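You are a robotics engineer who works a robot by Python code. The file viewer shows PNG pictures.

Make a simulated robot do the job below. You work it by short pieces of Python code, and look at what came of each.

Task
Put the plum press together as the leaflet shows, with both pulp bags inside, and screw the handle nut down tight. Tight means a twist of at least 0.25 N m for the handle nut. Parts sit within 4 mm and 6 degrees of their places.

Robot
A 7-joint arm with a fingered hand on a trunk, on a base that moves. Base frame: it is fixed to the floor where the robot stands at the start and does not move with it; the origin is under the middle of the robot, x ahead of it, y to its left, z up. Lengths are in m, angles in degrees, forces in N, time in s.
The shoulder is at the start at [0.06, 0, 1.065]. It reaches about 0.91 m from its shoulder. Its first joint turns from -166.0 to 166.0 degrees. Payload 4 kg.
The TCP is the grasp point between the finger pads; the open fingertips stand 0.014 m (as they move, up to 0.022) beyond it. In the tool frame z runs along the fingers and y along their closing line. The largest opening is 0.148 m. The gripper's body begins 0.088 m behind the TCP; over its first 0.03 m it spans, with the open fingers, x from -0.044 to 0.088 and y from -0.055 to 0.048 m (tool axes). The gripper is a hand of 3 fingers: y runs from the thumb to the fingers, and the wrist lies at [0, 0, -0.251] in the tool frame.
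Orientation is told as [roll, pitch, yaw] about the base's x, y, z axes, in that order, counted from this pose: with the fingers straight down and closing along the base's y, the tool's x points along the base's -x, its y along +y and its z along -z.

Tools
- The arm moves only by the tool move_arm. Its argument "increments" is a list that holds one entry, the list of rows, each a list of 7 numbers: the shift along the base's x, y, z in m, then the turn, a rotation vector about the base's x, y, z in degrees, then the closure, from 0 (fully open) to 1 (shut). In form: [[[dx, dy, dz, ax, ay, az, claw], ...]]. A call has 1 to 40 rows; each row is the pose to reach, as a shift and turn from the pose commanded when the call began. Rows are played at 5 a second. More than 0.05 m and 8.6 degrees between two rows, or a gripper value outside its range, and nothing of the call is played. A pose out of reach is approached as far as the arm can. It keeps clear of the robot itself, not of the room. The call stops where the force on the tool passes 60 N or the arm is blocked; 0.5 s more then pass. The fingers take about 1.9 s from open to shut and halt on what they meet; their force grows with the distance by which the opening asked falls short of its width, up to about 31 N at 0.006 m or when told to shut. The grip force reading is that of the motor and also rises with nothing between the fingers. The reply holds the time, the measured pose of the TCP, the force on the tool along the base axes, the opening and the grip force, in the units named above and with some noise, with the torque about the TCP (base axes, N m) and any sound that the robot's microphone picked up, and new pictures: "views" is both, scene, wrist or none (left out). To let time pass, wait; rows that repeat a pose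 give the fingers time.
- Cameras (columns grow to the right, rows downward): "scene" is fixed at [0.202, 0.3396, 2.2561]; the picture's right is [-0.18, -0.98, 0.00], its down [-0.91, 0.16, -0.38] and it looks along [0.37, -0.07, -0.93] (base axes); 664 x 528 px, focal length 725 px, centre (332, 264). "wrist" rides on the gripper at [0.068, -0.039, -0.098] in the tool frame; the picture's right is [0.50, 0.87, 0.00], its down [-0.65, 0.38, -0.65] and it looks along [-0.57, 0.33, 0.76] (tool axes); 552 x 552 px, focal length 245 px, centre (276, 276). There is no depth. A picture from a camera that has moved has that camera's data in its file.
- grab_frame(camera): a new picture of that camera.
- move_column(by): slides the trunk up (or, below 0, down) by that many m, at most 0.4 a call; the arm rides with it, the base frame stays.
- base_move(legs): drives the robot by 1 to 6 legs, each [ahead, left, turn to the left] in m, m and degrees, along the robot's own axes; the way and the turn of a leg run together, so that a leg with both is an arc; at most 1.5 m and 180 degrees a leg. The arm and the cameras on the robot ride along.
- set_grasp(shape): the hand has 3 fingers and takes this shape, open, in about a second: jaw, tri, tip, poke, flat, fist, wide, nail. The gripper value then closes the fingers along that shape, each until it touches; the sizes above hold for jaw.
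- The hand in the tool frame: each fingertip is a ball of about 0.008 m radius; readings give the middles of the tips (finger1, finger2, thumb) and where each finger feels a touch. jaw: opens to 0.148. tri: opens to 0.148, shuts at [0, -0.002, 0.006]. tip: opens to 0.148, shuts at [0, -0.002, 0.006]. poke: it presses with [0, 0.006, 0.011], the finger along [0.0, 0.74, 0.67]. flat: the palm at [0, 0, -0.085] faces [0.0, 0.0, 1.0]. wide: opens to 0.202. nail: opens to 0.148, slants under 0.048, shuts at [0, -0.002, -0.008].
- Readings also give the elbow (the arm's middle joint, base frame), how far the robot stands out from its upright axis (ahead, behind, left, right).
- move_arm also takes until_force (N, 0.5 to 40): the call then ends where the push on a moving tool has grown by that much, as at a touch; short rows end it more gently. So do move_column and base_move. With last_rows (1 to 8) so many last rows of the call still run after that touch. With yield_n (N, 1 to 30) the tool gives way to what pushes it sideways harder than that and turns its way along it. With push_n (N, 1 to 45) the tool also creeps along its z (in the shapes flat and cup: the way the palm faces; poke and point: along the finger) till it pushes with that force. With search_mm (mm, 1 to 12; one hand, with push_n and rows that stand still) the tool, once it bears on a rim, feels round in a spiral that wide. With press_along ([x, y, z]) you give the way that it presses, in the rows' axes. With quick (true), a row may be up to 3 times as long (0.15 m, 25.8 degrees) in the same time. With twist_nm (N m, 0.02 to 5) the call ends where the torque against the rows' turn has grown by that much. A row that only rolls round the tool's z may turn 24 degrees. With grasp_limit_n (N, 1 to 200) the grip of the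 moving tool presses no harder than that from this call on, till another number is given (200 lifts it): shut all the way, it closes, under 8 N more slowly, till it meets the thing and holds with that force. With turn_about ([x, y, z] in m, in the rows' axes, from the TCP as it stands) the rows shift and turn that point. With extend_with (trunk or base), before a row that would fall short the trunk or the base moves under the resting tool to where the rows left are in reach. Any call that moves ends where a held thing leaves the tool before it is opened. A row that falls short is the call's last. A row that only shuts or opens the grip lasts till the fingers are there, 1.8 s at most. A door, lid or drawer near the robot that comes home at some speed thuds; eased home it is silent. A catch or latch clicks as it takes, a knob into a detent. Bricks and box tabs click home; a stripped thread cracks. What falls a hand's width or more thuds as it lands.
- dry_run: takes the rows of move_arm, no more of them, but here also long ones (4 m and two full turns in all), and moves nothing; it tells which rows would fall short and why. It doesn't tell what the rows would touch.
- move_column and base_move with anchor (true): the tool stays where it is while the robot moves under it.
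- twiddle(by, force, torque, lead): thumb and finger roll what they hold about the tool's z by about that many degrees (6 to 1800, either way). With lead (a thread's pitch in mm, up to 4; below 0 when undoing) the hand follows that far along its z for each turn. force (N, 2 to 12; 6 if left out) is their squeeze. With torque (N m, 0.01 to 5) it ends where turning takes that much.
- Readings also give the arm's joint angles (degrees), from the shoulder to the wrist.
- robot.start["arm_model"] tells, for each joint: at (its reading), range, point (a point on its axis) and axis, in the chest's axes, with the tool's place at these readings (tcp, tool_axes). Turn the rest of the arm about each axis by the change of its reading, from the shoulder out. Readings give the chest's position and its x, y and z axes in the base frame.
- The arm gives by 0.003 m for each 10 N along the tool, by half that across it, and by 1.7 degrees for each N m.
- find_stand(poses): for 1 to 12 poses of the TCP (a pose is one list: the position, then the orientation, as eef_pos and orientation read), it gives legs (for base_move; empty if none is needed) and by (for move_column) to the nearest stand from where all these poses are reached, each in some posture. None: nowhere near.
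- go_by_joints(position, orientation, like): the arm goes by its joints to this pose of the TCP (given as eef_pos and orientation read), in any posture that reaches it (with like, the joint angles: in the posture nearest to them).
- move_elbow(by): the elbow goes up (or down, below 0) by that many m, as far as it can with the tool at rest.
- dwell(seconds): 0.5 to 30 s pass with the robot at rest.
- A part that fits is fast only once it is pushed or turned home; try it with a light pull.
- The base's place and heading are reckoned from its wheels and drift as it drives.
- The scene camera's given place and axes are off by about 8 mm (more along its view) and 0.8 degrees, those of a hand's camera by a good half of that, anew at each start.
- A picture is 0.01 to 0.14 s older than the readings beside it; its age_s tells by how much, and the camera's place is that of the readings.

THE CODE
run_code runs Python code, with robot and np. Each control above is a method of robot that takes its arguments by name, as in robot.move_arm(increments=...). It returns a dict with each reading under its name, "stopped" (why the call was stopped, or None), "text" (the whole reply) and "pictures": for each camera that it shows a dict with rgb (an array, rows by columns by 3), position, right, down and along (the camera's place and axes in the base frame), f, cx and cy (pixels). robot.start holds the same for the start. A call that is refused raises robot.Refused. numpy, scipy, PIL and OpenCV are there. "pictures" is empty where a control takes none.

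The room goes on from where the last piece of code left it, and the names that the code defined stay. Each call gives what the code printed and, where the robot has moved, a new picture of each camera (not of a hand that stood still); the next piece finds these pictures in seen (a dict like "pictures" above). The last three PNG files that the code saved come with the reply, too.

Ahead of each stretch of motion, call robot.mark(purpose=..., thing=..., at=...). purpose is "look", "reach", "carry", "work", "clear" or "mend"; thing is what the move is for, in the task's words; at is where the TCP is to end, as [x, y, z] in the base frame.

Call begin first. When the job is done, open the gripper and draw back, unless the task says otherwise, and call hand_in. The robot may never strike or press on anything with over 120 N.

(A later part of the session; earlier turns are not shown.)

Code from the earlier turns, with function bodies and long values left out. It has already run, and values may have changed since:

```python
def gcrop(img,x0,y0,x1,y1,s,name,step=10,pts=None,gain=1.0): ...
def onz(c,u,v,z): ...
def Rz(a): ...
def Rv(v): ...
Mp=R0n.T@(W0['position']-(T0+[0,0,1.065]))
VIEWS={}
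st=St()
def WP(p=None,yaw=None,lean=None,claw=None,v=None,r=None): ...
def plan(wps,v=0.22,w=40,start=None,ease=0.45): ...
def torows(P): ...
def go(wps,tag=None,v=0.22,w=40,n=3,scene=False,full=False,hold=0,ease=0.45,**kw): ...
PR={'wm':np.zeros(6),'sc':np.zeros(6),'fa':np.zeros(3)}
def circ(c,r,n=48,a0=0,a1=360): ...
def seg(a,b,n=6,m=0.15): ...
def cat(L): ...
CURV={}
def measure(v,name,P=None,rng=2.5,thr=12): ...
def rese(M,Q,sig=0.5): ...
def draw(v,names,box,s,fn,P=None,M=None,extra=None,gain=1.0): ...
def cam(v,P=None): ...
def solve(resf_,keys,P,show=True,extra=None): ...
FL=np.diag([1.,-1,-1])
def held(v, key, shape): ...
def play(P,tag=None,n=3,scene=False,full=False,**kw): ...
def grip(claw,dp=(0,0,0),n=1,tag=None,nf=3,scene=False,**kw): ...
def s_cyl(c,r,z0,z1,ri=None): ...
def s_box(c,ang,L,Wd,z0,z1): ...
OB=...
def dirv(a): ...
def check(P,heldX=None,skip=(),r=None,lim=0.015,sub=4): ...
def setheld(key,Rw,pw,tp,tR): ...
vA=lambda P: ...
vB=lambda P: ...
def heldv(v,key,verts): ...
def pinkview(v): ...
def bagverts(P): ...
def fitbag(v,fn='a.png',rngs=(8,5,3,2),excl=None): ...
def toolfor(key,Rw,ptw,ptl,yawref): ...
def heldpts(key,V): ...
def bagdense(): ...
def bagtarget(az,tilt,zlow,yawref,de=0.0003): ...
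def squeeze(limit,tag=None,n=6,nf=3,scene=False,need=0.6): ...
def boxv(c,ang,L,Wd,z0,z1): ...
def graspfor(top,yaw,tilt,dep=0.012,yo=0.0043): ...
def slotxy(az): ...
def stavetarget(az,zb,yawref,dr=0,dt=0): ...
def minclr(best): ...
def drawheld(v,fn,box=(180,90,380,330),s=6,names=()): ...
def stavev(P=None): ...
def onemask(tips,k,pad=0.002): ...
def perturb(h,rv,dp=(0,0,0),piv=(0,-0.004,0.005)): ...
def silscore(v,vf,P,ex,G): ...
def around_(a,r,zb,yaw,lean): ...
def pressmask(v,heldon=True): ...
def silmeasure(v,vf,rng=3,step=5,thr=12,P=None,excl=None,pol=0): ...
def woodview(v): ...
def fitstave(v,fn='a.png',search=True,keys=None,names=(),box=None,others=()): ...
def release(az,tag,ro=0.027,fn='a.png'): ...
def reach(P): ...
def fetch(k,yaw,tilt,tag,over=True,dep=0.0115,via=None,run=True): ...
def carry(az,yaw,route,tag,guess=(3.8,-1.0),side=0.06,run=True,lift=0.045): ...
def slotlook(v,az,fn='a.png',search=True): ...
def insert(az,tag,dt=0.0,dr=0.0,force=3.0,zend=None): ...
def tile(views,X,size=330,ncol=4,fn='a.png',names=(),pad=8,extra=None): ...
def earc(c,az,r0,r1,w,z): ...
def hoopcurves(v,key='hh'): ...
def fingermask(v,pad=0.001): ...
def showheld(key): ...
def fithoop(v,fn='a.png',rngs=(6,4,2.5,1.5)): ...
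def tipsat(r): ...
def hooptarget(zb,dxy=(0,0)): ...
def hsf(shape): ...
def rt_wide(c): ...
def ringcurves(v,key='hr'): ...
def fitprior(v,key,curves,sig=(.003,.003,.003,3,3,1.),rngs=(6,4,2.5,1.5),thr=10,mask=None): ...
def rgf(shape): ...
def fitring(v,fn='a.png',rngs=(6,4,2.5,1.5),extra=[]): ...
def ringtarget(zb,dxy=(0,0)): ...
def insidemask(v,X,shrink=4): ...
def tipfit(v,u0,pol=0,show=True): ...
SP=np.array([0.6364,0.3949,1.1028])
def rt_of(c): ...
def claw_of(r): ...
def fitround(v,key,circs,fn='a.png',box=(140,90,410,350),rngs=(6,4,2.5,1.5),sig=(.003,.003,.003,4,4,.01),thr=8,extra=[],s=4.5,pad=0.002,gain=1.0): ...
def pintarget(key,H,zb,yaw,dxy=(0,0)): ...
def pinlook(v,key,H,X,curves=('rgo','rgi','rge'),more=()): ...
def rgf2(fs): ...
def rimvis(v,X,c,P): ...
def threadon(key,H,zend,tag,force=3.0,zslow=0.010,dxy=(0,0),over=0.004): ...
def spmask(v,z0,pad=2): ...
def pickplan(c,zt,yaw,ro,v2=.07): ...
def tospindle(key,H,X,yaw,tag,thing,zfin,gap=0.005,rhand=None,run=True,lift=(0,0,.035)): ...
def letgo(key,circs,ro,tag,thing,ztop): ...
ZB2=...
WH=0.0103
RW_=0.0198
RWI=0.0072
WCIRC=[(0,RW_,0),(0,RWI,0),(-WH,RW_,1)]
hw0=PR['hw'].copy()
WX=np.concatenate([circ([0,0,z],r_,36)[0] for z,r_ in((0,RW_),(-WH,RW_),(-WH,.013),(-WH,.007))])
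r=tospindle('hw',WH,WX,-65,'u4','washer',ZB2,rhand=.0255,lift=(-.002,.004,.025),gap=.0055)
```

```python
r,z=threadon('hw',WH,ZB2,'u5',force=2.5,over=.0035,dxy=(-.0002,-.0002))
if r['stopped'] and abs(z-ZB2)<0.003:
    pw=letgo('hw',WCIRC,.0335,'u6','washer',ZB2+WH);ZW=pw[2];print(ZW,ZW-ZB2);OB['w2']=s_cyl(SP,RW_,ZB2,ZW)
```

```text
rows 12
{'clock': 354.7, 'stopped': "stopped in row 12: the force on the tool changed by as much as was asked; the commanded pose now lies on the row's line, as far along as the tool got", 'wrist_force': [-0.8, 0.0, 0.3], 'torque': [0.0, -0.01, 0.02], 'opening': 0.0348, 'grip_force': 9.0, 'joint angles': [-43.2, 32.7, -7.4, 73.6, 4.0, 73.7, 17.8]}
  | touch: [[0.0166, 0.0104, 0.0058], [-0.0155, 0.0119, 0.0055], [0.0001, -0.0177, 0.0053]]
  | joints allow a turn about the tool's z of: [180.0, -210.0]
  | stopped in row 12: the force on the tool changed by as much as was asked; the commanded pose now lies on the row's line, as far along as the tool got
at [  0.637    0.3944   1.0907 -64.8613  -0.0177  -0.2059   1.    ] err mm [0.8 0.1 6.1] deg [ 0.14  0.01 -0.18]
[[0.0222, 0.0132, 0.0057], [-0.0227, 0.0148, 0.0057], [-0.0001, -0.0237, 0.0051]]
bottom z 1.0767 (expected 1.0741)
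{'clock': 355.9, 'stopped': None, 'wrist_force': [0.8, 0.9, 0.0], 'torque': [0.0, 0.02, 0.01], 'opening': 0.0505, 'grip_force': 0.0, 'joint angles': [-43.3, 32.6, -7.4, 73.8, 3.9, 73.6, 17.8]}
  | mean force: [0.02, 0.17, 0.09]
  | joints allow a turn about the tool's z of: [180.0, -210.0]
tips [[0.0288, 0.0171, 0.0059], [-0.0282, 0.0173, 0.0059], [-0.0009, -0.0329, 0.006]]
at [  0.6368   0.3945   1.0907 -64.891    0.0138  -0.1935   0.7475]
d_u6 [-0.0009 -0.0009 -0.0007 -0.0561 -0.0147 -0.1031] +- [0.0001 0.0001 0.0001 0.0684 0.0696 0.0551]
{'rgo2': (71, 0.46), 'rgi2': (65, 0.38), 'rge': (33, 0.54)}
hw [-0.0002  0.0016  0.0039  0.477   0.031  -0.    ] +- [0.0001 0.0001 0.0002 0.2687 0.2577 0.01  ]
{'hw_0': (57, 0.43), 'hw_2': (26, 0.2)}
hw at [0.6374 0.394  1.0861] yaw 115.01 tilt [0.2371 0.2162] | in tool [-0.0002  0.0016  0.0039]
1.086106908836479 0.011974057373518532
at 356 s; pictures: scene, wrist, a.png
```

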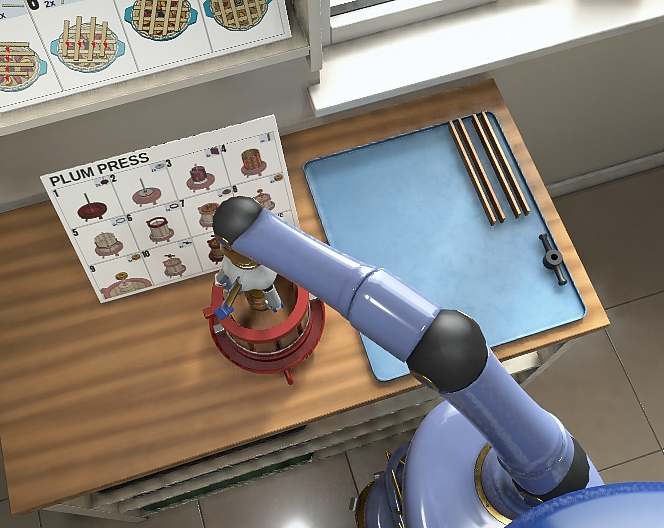

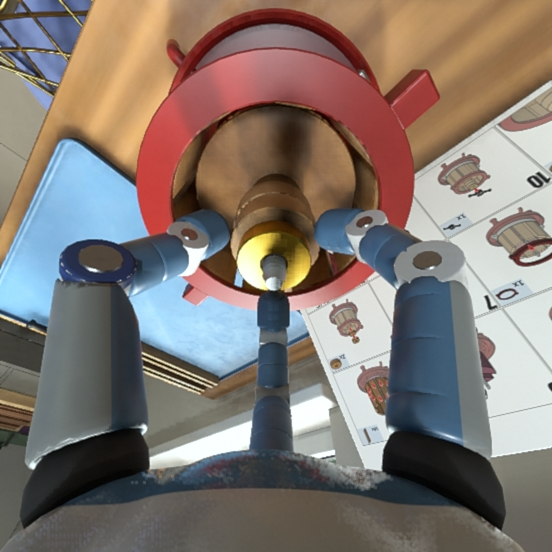

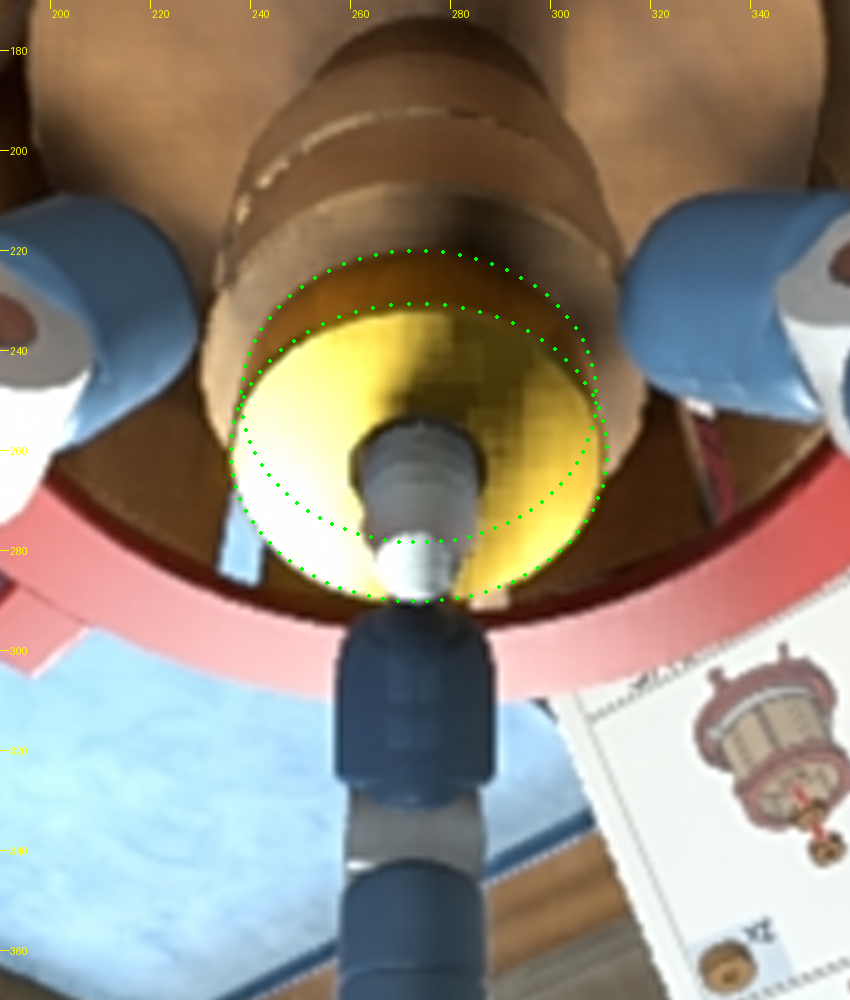

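```python
NU=PR['p_nut'].copy();print(NU,PR['r_nut'])
X=np.r_[circ(NU-[0,0,.012],.02)[0],[NU+dirv(7)*.062-[0,0,.012],NU-dirv(7)*.062-[0,0,.012]]]
tile(['n0','n1','o0','o1','w14','w2','w15','u4_s'],X,450,4,names=['nut_o','nut_i'])
gcrop(VIEWS['r7']['rgb'],320,290,400,460,7,'b.png');gcrop(VIEWS['k6']['rgb'],230,290,310,460,7,'c.png')
```

```text
[ 0.665  -0.1832  0.8899] [0.0165 0.0062]
at 356 s; pictures: a.png, b.png, c.png
```

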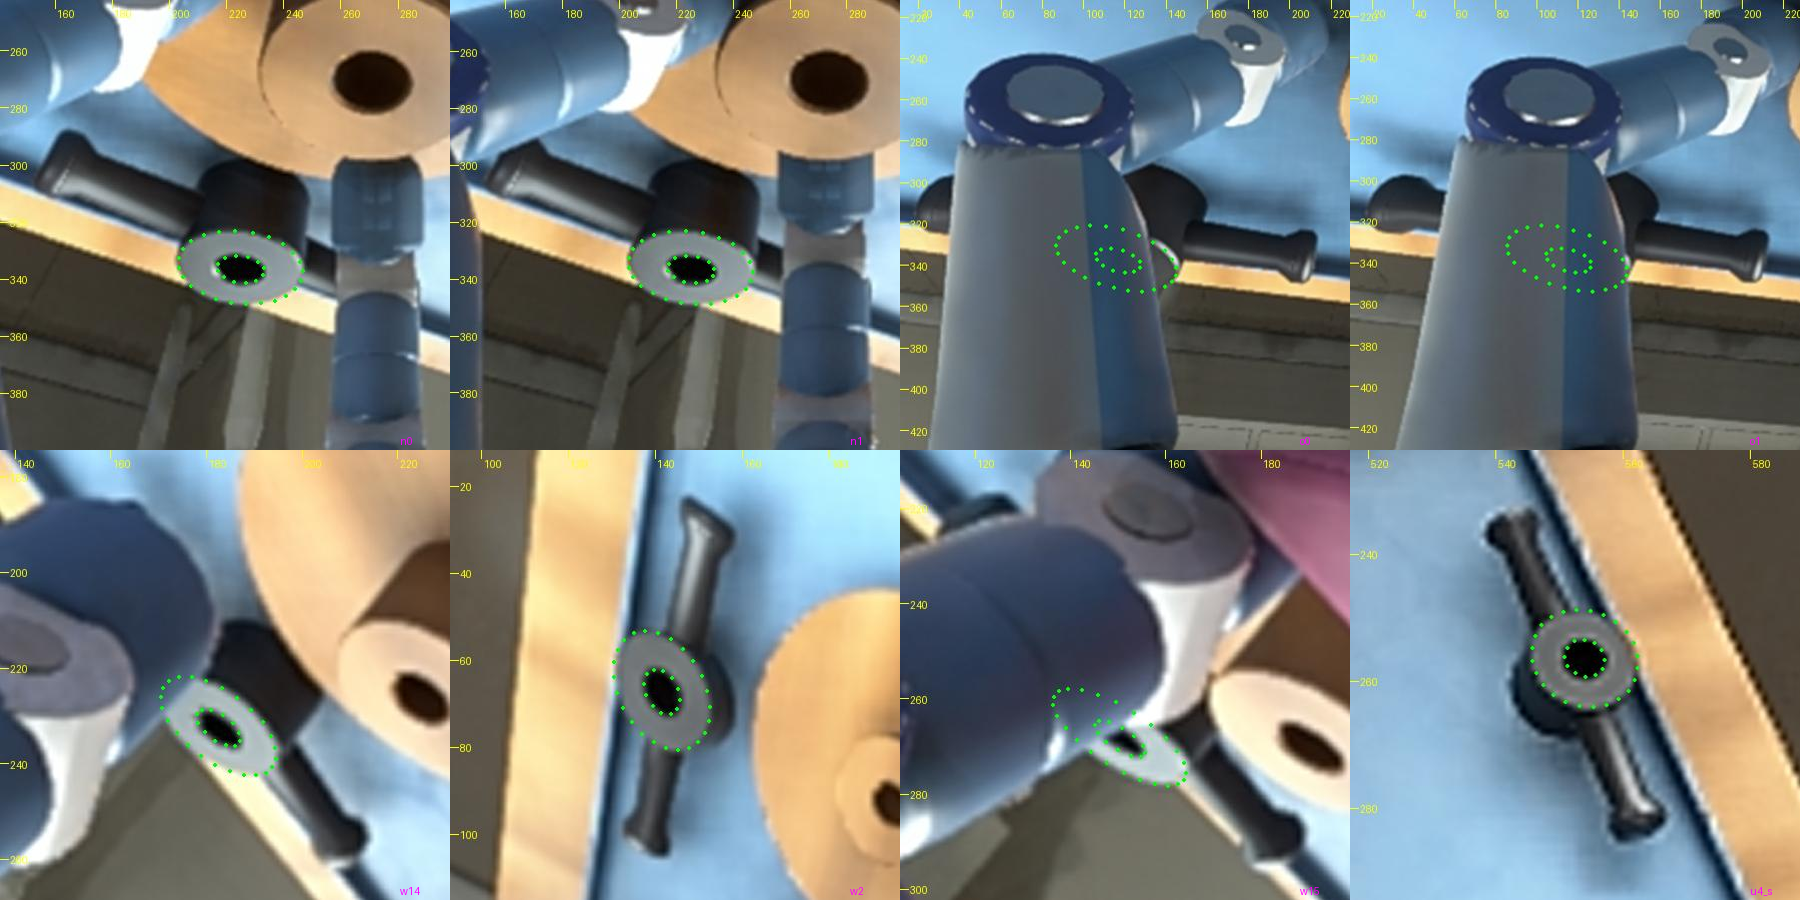

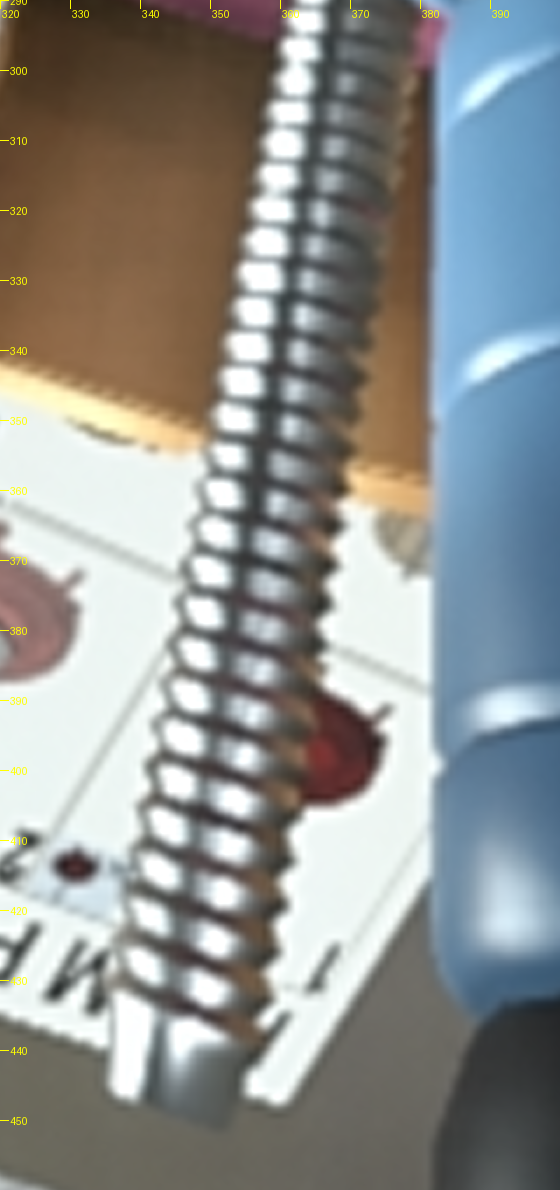

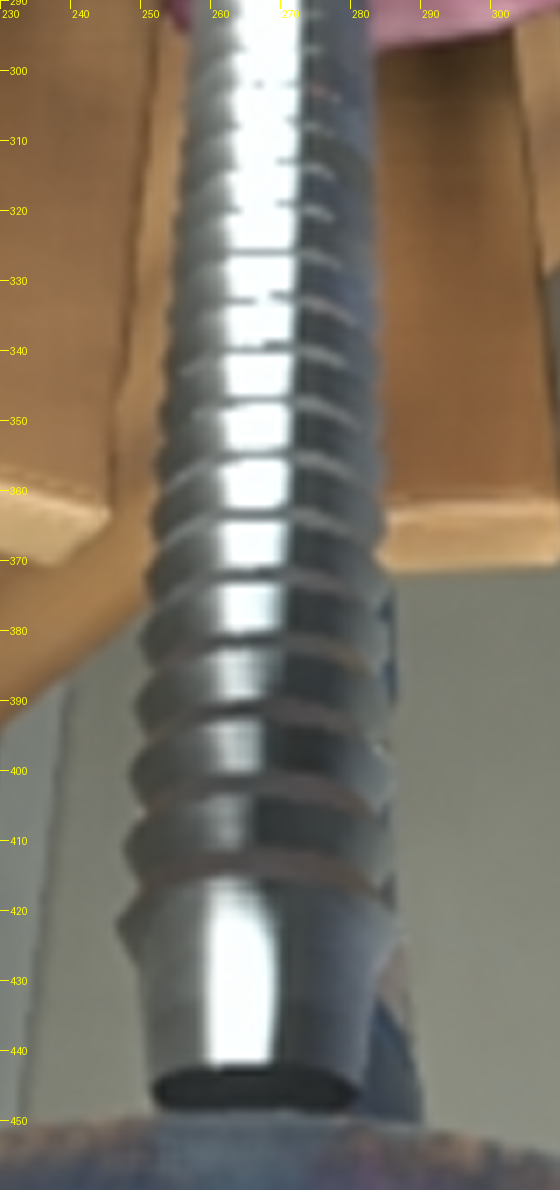

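```python
PR['bar']=np.array([7.3,0.880,0.0055,0.058,0.0075])  # az, z, radius, half length, knob radius
def barlines(v,c,az,z,rb,sides=(1,-1),s0=.024,s1=.044,R=None):
    cp=v;out=[]
    for sg in sides:
        e=dirv(az)*sg;o=np.r_[c[:2],z];w=cp-o;w-=e*(w@e);D=np.linalg.norm(w);w/=D;n=np.cross(e,w)
        for k in(1,-1):
            q=w*rb*rb/D+k*n*rb*np.sqrt(1-(rb/D)**2);out.append(seg(o+e*s0+q,o+e*s1+q,7,0))
    return cat(out)
def knobv(c,az,z,L,rk,sg):
    e=dirv(az)*sg;t=dirv(az+90);a=np.linspace(0,2*np.pi,24,endpoint=False);C=np.cos(a)[:,None]*t+np.sin(a)[:,None]*np.array([0,0,1.]);o=np.r_[c[:2],z]
    return np.r_[o+e*L+C*rk*.8,o+e*(L-.0015)+C*rk,o+e*(L-.004)+C*rk,o+e*(L-.009)+C*.0055]
use={'n0':(-1,),'n1':(-1,),'o0':(1,),'o1':(1,),'w2':(1,-1),'w14':(1,)}
for v,sd in use.items():
    CURV['bar_'+v]=dict(f=(lambda v,sd:lambda P:barlines(cam(v,P)['position'],P['p_nut'],*P['bar'][:3],sd))(v,sd))
    VIEWS[v]['mask0']=VIEWS[v].get('mask');VIEWS[v]['mask']=None
KF={(v,sg):(lambda sg:lambda P:knobv(P['p_nut'],P['bar'][0],P['bar'][1],P['bar'][3],P['bar'][4],sg))(sg) for v,sd in use.items() for sg in sd}
for g_ in(4,2.5,1.5):
    M=[measure(v,'bar_'+v,rng=g_,thr=8) for v in use]+[silmeasure(v,f,g_,2,10) for (v,sg),f in KF.items()]+[measure(v,n,rng=min(g_,2),thr=10) for v in('n0','n1','w2') for n in('nut_o','nut_i')];M=[m for m in M if m['ok'].any()]
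    solve(lambda Q:rese(M,Q,max(.5,g_/3)),['bar','p_nut','r_nut'],PR,show=g_==1.5)
print({m['name'][:8]:(int(m['ok'].sum()),round(float(np.median(np.abs(rese([m],PR,1)))),2)) for m in M})
NU=PR['p_nut'].copy();CURV['nut_b']=dict(f=lambda P:circ([*P['p_nut'][:2],.8655],P['r_nut'][0],36),side=1)
draw('n0',['bar_n0','nut_o','nut_i','nut_b'],(145,275,275,360),9,'a.png',extra=KF[('n0',-1)](PR),gain=1.6)
draw('w2',['bar_w2','nut_o','nut_i','nut_b'],(100,15,175,115),9,'b.png',extra=np.r_[KF[('w2',-1)](PR),KF[('w2',1)](PR)],gain=1.4)
for u in[(136,20),(131,60),(126,110)]:
    X=onz(cam('w2'),*u,0.871);print(X,(X-NU)@dirv(97.3))
```

```text
bar [5.7974 0.879  0.0059 0.0552 0.0088] +- [0.0909 0.0001 0.0001 0.0001 0.0001]
p_nut [ 0.6646 -0.1832  0.8901] +- [0.0001 0.0001 0.0001]
r_nut [0.0165 0.0065] +- [0.0001 0.0001]
{'bar_n0': (14, 0.28), 'bar_n1': (13, 0.26), 'bar_o0': (14, 0.3), 'bar_o1': (14, 0.26), 'bar_w2': (28, 0.1), 'bar_w14': (14, 0.6), 'sil_n0_1': (28, 0.78), 'sil_n1_1': (18, 0.3), 'sil_o0_1': (30, 0.47), 'sil_o1_1': (29, 0.52), 'sil_w2_1': (19, 0.41), 'sil_w14_': (15, 0.56), 'nut_o': (24, 0.25), 'nut_i': (12, 0.17)}
[ 0.6199 -0.2133  0.871 ] -0.024201164331174856
[ 0.6709 -0.2061  0.871 ] -0.023515518003496758
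[ 0.7461 -0.1934  0.871 ] -0.02052720950078855
at 356 s; pictures: a.png, b.png
```

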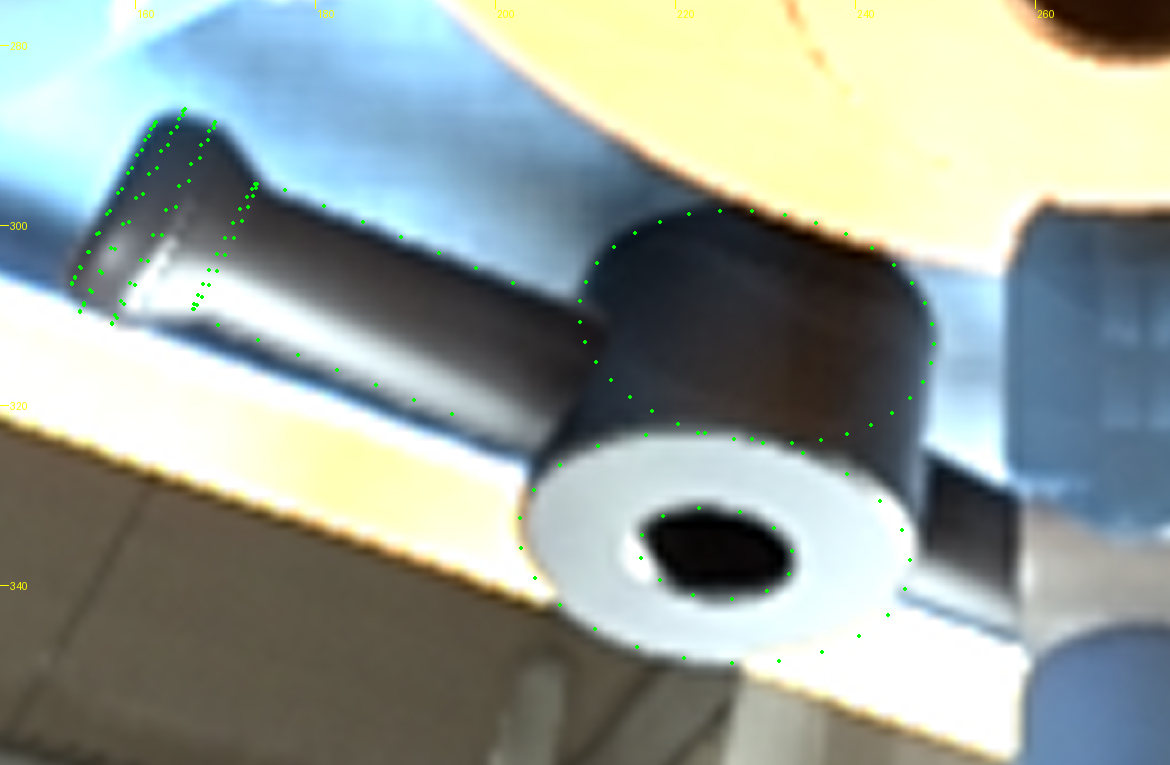

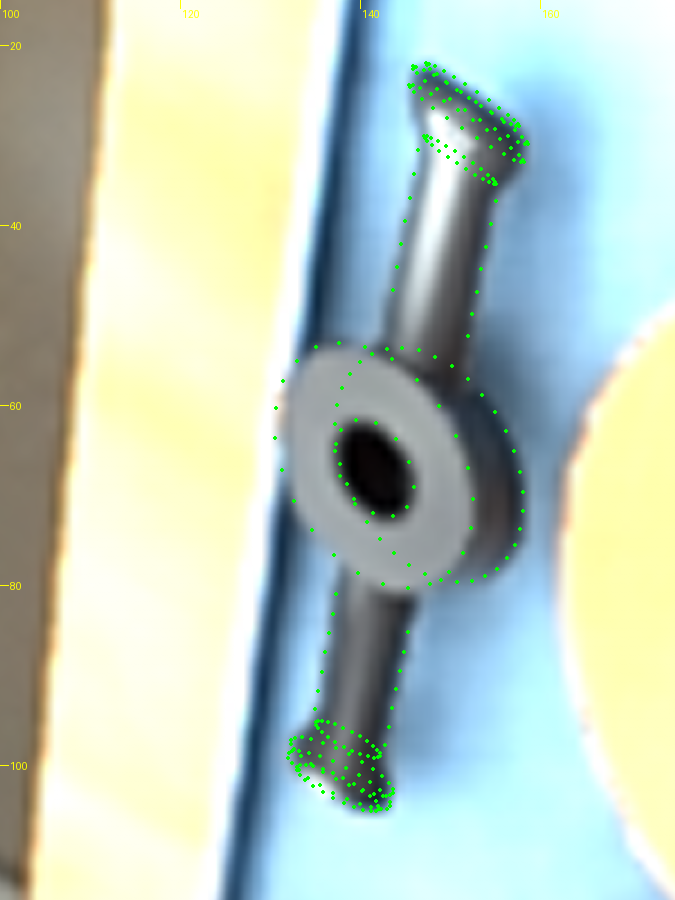

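```python
BAZ=PR['bar'][0];NH=0.0251;RN,RNI=PR['r_nut'];BZ=PR['bar'][1]-NU[2];RBAR=PR['bar'][2];BL=PR['bar'][3];RK=0.0086
def s_bar(c,az):
    def f(X):
        Y=(X-c)@Rz(az);s=np.abs(Y[:,0]);rr_=np.interp(s,[0,.046,.051,.06],[RBAR,RBAR,RK,RK])
        d1=np.hypot(np.maximum(np.hypot(Y[:,1],Y[:,2]-BZ)-rr_,0),np.maximum(s-BL,0))+np.minimum(np.hypot(Y[:,1],Y[:,2]-BZ)-rr_,0)*(s<BL)
        return np.minimum(d1,s_cyl([0,0],RN,-NH,0)(Y))
    return f
OB['nut']=s_bar(NU,BAZ);OB['trayrimR']=s_box(NU-dirv(97.3)*.0245,7.3,0.4,0.006,0.86,0.873)
P,g=pickplan(NU,NU[2]+0.0008,BAZ,.035)
best=check(P,lim=.015,skip=['tray']);print(reach(P));rr=robot.dry_run(increments=[torows(P[:40])])['text'].split('\n')[0];print(rr)
def nutcurves(v,key='hn'):
    CURV['hn_0']=dict(f=held(v,key,lambda P:circ([0,0,0],RN,48)));CURV['hn_1']=dict(f=held(v,key,lambda P:circ([0,0,0],RNI,24)))
    CURV['hn_2']=dict(f=held(v,key,lambda P:circ([0,0,-NH+.0005],RN,48)),side=1)
    def bl(P):
        R=Rv(P[key][3:6])@FL;cp=R.T@(Mp+P['wm'][:3]-P[key][:3]);return barlines(cp,[0,0],0,BZ,RBAR,s0=.021,s1=.045)
    CURV['hn_b']=dict(f=held(v,key,bl));return ['hn_0','hn_1','hn_2','hn_b']
def fitnut(v,fn='a.png',sig=(.002,.002,.002,2,2,3),rngs=(5,3,2,1.5),box=(140,150,410,350),extra=[],knobs=(1,-1),pad=.0015,gain=1.7,key='hn',mask=None):
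    c=nutcurves(v,key);fingermask(v,pad)
    if mask is not None:VIEWS[v]['mask']=VIEWS[v]['mask']|mask
    x0=PR[key].copy();sig=np.array(sig);KV=[heldv(v,key,(lambda sg:lambda P:knobv([0,0],0,BZ,BL,RK,sg))(sg)) for sg in knobs]
    for i,g_ in enumerate(rngs):
        M=[measure(v,n,rng=g_,thr=7) for n in c]+[silmeasure(v,f,g_,3,10) for f in KV];M=[m for m in M if m['ok'].any()]
        solve(lambda Q:rese(M,Q,max(.5,g_/4)),[key],PR,show=i==len(rngs)-1,extra=lambda Q:(Q[key]-x0)/sig)
    print({m['name'][:6]:(int(m['ok'].sum()),round(float(np.median(np.abs(rese([m],PR,1)))),2)) for m in M});out=showheld(key)
    if fn:draw(v,[m['name'] for m in M]+extra,box,1300/(box[2]-box[0]),fn,gain=gain)
    return out
if minclr(best)>0.002 and 'every row' in rr:
    robot.mark(purpose='reach',thing='handle nut',at=g.tolist())
    r=play(P,'x0',n=3,scene=True);print(st.last['fingertips'])
    setheld('hn',Rz(BAZ+180),NU,st.p,st.R);fitnut('x0',sig=(.002,.002,.002,.2,.2,3))
```

```text
clear: {'spindle/f1': (7.1, 1.75), 'nut/f1': (4.6, 19.0), 'b2/f1': (9.1, 0.0), 'w2/f1': (4.8, 0.0), 'trayrimR/th': (6.2, 19.0)} rows 20
0.5795672320787483
every row is in reach
{'clock': 360.3, 'stopped': None, 'wrist_force': [-0.2, 0.5, -0.7], 'torque': [-0.01, -0.01, -0.01], 'opening': 0.0527, 'grip_force': 0.0, 'joint angles': [25.0, 36.7, -10.1, 107.6, 10.3, 36.4, -130.5]}
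  | joints allow a turn about the tool's z of: [350.0, -100.0]
at [ 0.665  -0.183   0.8913  5.9545 -0.0326  0.0135  0.7327] err mm [0.4 0.2 0.4] deg [ 0.16 -0.03  0.01]
[[0.0299, 0.0169, 0.0064], [-0.0299, 0.0163, 0.0062], [-0.0011, -0.0343, 0.0058]]
hn [ 0.0005 -0.0003  0.0017  0.1047  0.0027  0.3708] +- [0.0001 0.0001 0.0002 0.1744 0.1398 0.0899]
{'hn_0': (46, 0.36), 'hn_1': (24, 0.84), 'hn_2': (12, 1.13), 'hn_b': (25, 0.46), 'sil_x0': (21, 0.38)}
hn at [ 0.6645 -0.1834  0.8895] yaw -174.42 tilt [0.0057 0.137 ] | in tool [ 0.0005 -0.0003  0.0017]
at 360 s; pictures: scene, wrist, a.png
```

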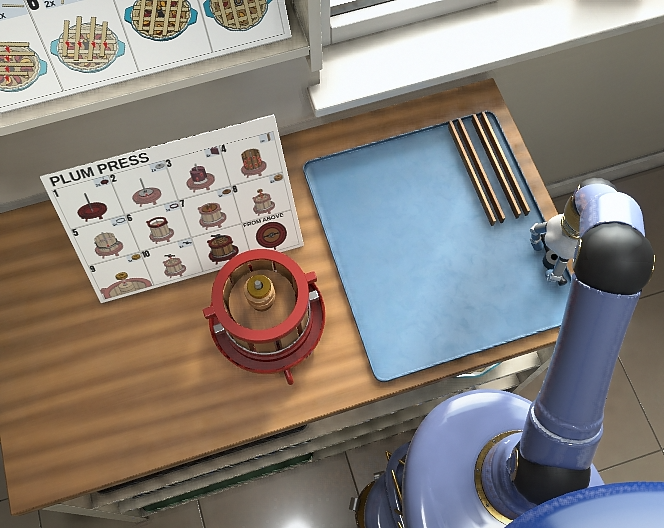

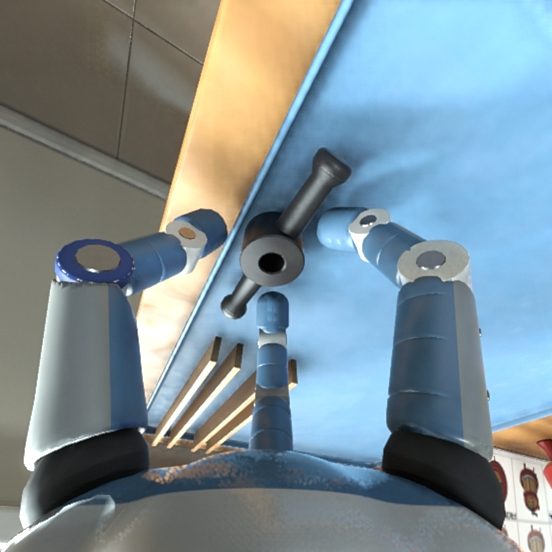

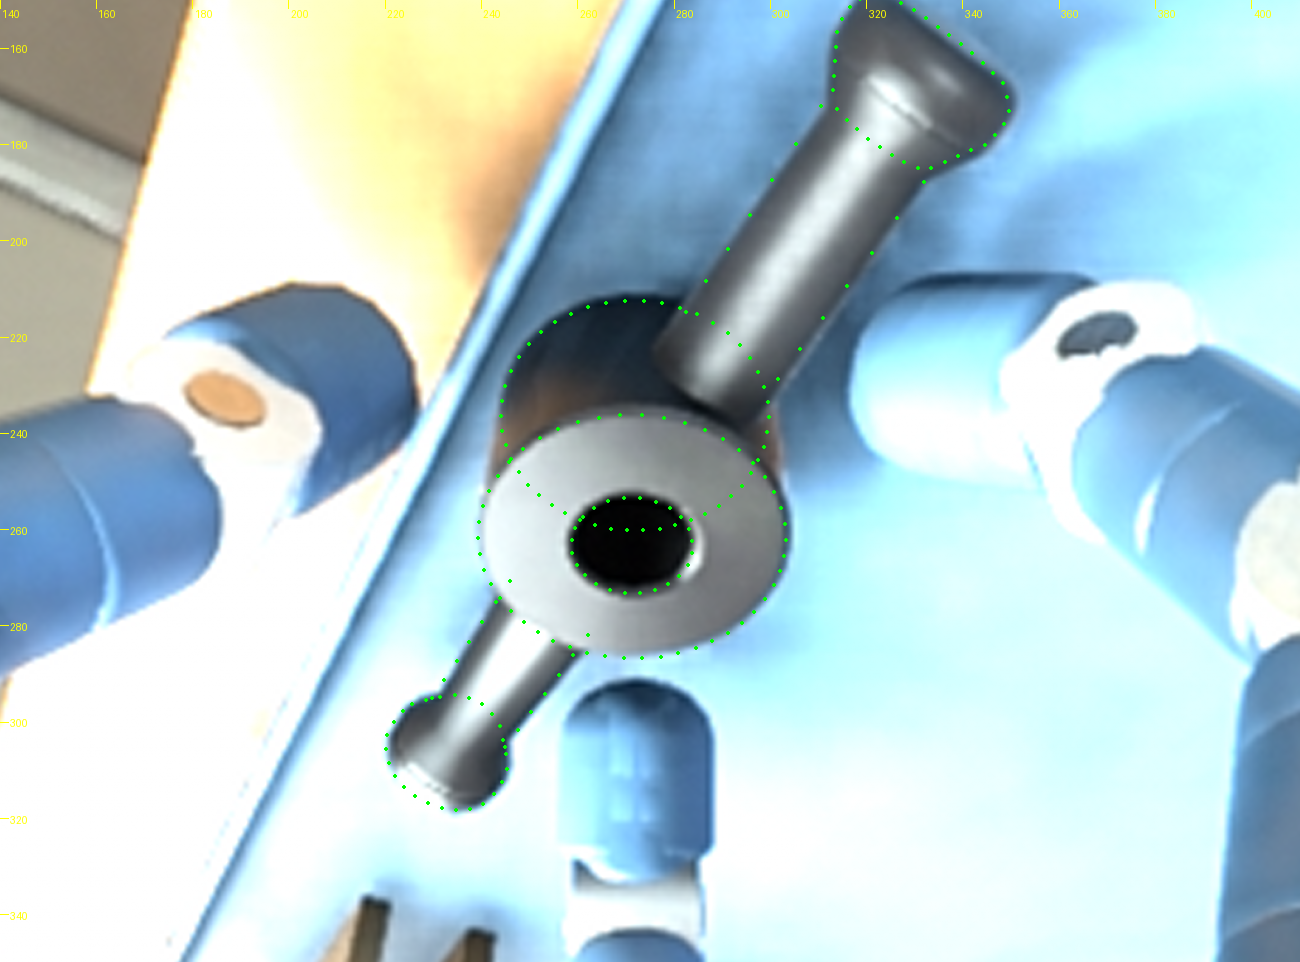

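```python
r=grip(1.0,dp=np.array([-.0004,-.0003,-.0014]),n=6,tag='x1',nf=3,grasp_limit_n=14)
if r['grip_force']<9: r=grip(1.0,n=3,tag='x1',nf=3)
PR['hn'][:3]=[0,0.0005,0.0003];PR['hn'][3:5]=0
fitnut('x1',sig=(.002,.002,.001,2,2,3),box=(150,135,400,335));hn0=PR['hn'].copy()
```

```text
{'clock': 362.7, 'stopped': None, 'wrist_force': [0.0, 0.7, -0.3], 'torque': [0.03, -0.02, -0.01], 'opening': 0.0298, 'grip_force': 9.7, 'joint angles': [25.1, 36.9, -10.0, 107.6, 10.3, 36.2, -130.5]}
  | mean force: [-0.16, 0.23, 0.0]
  | touch: [[0.0148, 0.0096, 0.0054], [-0.014, 0.0075, 0.0068], [-0.0002, -0.0166, 0.0058]]
  | joints allow a turn about the tool's z of: [340.0, -100.0]
tips [[0.019, 0.0121, 0.0051], [-0.0182, 0.0115, 0.0061], [-0.0003, -0.024, 0.0061]]
at [ 0.6648 -0.1832  0.8898  6.0029  0.0164 -0.0707  1.    ]
hn [ 0.0002 -0.0009  0.0003 -0.1895  1.7092  0.6554] +- [0.0001 0.0001 0.0002 0.4248 0.2145 0.1005]
{'hn_0': (27, 0.23), 'hn_1': (19, 0.76), 'hn_2': (11, 0.82), 'hn_b': (21, 0.31), 'sil_x1': (20, 0.42)}
hn at [ 0.6646 -0.1841  0.8896] yaw -174.65 tilt [ 1.6486 -0.0359] | in tool [ 0.0002 -0.0009  0.0003]
at 363 s; pictures: scene, wrist, a.png
```

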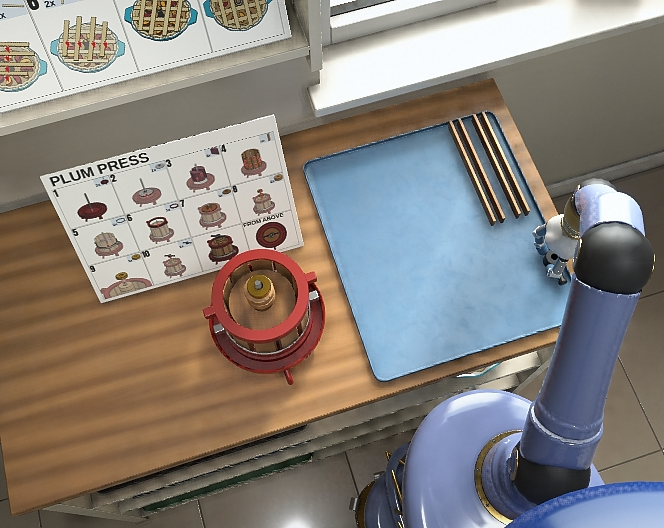

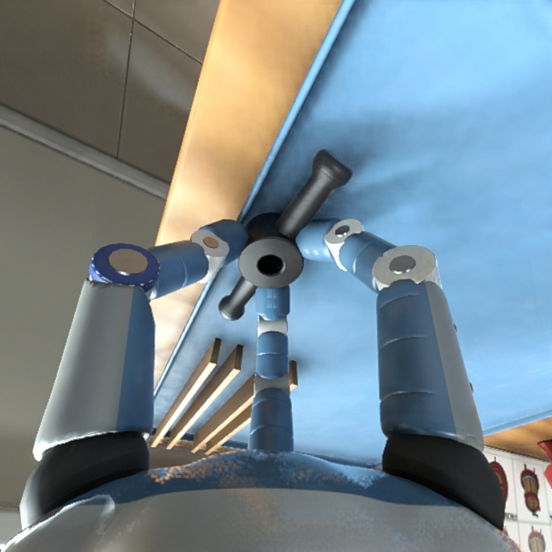

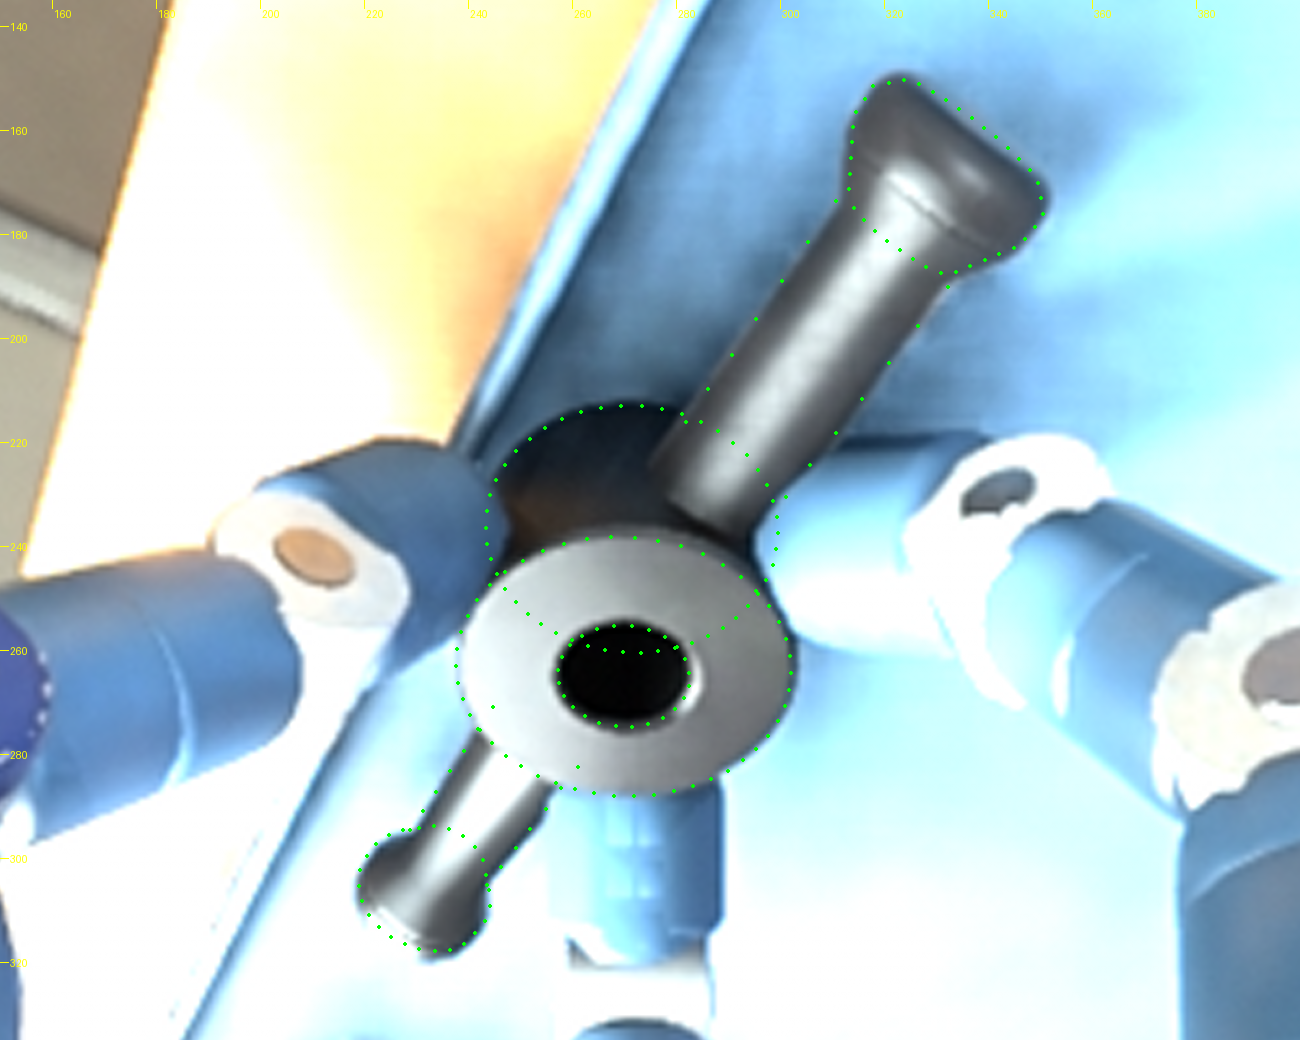

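```python
PR['ns']=np.array([RN,RNI,RN,NH,BZ,RBAR,BL,RK]);ns0=PR['ns'].copy()
def nutcurves(v,key='hn'):
    CURV['hn_0']=dict(f=held(v,key,lambda P:circ([0,0,0],P['ns'][0],48)));CURV['hn_1']=dict(f=held(v,key,lambda P:circ([0,0,0],P['ns'][1],24)))
    CURV['hn_2']=dict(f=held(v,key,lambda P:circ([0,0,-P['ns'][3]+.0005],P['ns'][2],48)),side=1)
    def bl(P):
        R=Rv(P[key][3:6])@FL;cp=R.T@(Mp+P['wm'][:3]-P[key][:3]);return barlines(cp,[0,0],0,P['ns'][4],P['ns'][5],s0=.021,s1=.044)
    CURV['hn_b']=dict(f=held(v,key,bl));return ['hn_0','hn_1','hn_2','hn_b']
def fitnut(v,fn='a.png',sig=(.002,.002,.002,2,2,3),rngs=(5,3,2,1.5),box=(150,135,400,335),extra=[],knobs=(1,-1),pad=.0015,gain=1.7,key='hn',mask=None,shape=False,skip=()):
    c=[n for n in nutcurves(v,key) if n not in skip];fingermask(v,pad)
    if mask is not None:VIEWS[v]['mask']=VIEWS[v]['mask']|mask
    x0=PR[key].copy();sig=np.array(sig);KV=[heldv(v,key,(lambda sg:lambda P:knobv([0,0],0,P['ns'][4],P['ns'][6],P['ns'][7],sg))(sg)) for sg in knobs]
    for i,g_ in enumerate(rngs):
        M=[measure(v,n,rng=g_,thr=7) for n in c]+[silmeasure(v,f,g_,3,10) for f in KV];M=[m for m in M if m['ok'].any()]
        solve(lambda Q:rese(M,Q,max(.5,g_/4)),[key]+['ns']*shape,PR,show=i==len(rngs)-1,extra=lambda Q:np.r_[(Q[key]-x0)/sig,(Q['ns']-ns0)/.0005])
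    print([(m['name'][:6],int(m['ok'].sum()),round(float(np.median(np.abs(rese([m],PR,1)))),2)) for m in M]);out=showheld(key)
    if fn:draw(v,[m['name'] for m in M]+extra,box,1200/(box[2]-box[0]),fn,gain=gain)
    return out
PR['hn']=np.array([0.0002,-0.0008,0.0003,0,0,.6])
fitnut('x1',None,sig=(.0004,.001,.0005,.03,.03,3),shape=True,rngs=(3,2,1.5))
fitnut('x1',None,sig=(.002,.002,.002,2,2,3),rngs=(2,1.5));hn0=PR['hn'].copy();PR['hn'][3:5]=0
NX=np.concatenate([circ([0,0,z],r_,30)[0] for z,r_ in((0,RN),(-NH,RN),(-NH,.011),(-NH,.0065))]+[knobv([0,0],0,BZ,BL,RK,sg) for sg in(1,-1)]+[np.array([[s_,0,BZ-RBAR] for s_ in np.linspace(-.05,.05,21)])])
OB.pop('nut')
print(robot.dry_run(increments=[torows(plan([WP(np.r_[SP[:2],1.135],115)],v=5,w=1000,ease=.01))])['text'])
r=tospindle('hn',NH,NX,112,'x2','handle nut',SP[2]-.006,rhand=.023,lift=(0,.002,.035),gap=.005,run=False)
```

```text
hn [ 0.0004 -0.0008  0.0001 -0.0014  0.0082  1.1703] +- [0.0002 0.0001 0.0003 0.0299 0.0298 0.0746]
ns [ 0.0163  0.0069  0.017   0.0256 -0.0111  0.006   0.0547  0.0089] +- [0.0001 0.0001 0.0002 0.0004 0.0002 0.0001 0.0002 0.0001]
[('hn_0', 27, 0.25), ('hn_1', 19, 0.2), ('hn_2', 11, 0.18), ('hn_b', 21, 0.22), ('sil_x1', 26, 0.42), ('sil_x1', 21, 0.35)]
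hn at [ 0.6645 -0.1841  0.8897] yaw -175.17 tilt [-0.0624 -0.017 ] | in tool [ 0.0004 -0.0008  0.0001]
hn [ 0.0003 -0.0009  0.0001 -0.4249  0.3928  1.0596] +- [0.0001 0.0001 0.0002 0.3296 0.1675 0.0871]
[('hn_0', 27, 0.18), ('hn_1', 19, 0.08), ('hn_2', 11, 0.13), ('hn_b', 21, 0.27), ('sil_x1', 28, 0.48), ('sil_x1', 21, 0.27)]
hn at [ 0.6645 -0.1841  0.8898] yaw -175.06 tilt [ 0.3608 -0.4019] | in tool [ 0.0003 -0.0009  0.0001]
every row is in reach
fingertips at the last pose, as now bent (base frame): [[0.634, 0.373, 1.128], [0.619, 0.407, 1.128], [0.658, 0.405, 1.128]]
clear: {'spindle/held': (3.8, 18.0)} rows 19
0.5928923470867449
every row is in reach
at 363 s; pictures: scene, wrist
```

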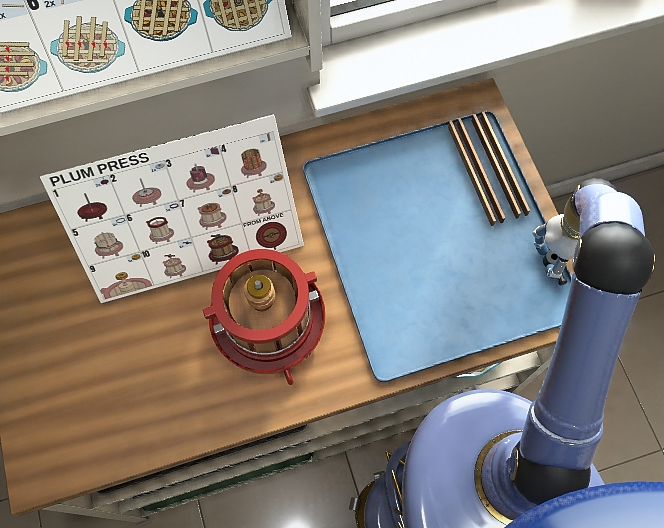

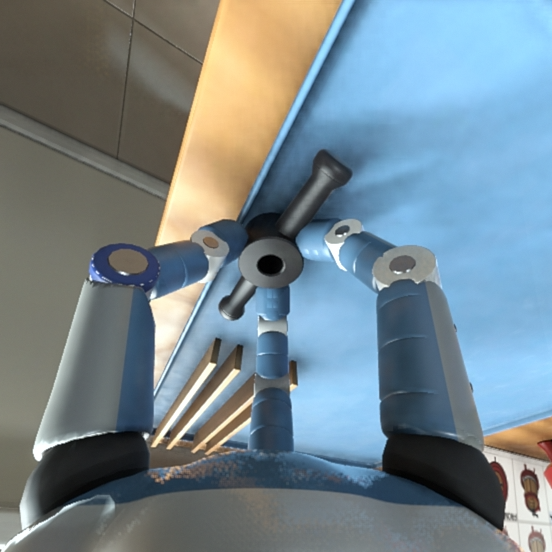

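```python
r=tospindle('hn',NH,NX,112,'x2','handle nut',SP[2]-.006,rhand=.023,lift=(0,.002,.035),gap=.005)
if r:
    fitnut('x2',box=(130,40,420,335),extra=['rgo2','rgi2','rge'],gain=1.3,sig=(.0015,.0015,.001,2,2,3))
    print('change in hand',PR['hn']-hn0)
```

```text
clear: {'spindle/held': (3.8, 18.0)} rows 19
0.5928923470867449
every row is in reach
{'clock': 367.2, 'stopped': None, 'wrist_force': [-0.8, -0.7, -2.5], 'torque': [-0.01, 0.0, -0.01], 'opening': 0.0303, 'grip_force': 14.1, 'joint angles': [-26.2, 32.9, 21.0, 67.5, -11.3, 81.5, -149.0]}
  | touch: [[0.0152, 0.009, 0.0058], [-0.0145, 0.0083, 0.0059], [0.0005, -0.0185, 0.0052]]
  | joints allow a turn about the tool's z of: [350.0, -30.0]
at [  0.6351   0.3952   1.133  111.8365  -0.0628   0.0039   1.    ] err mm [-0.3  0.3  0.1] deg [-0.16 -0.06  0.  ]
[[0.0186, 0.0111, 0.0047], [-0.0178, 0.0104, 0.0041], [0.0003, -0.0231, 0.0054]]
hn [ 0.0001 -0.0006  0.0002  1.9402  0.819   0.7197] +- [0.0001 0.0001 0.0002 0.4369 0.1891 0.0935]
[('hn_0', 22, 0.2), ('hn_1', 17, 0.75), ('hn_2', 11, 0.22), ('hn_b', 22, 0.2), ('sil_x2', 31, 0.56), ('sil_x2', 22, 0.3)]
hn at [0.6357 0.3953 1.1328] yaw -68.90 tilt [-2.101   0.1145] | in tool [ 0.0001 -0.0006  0.0002]
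change in hand [-0.0002  0.0003  0.0001  2.3651  0.4262 -0.3399]
at 367 s; pictures: scene, wrist, a.png
```

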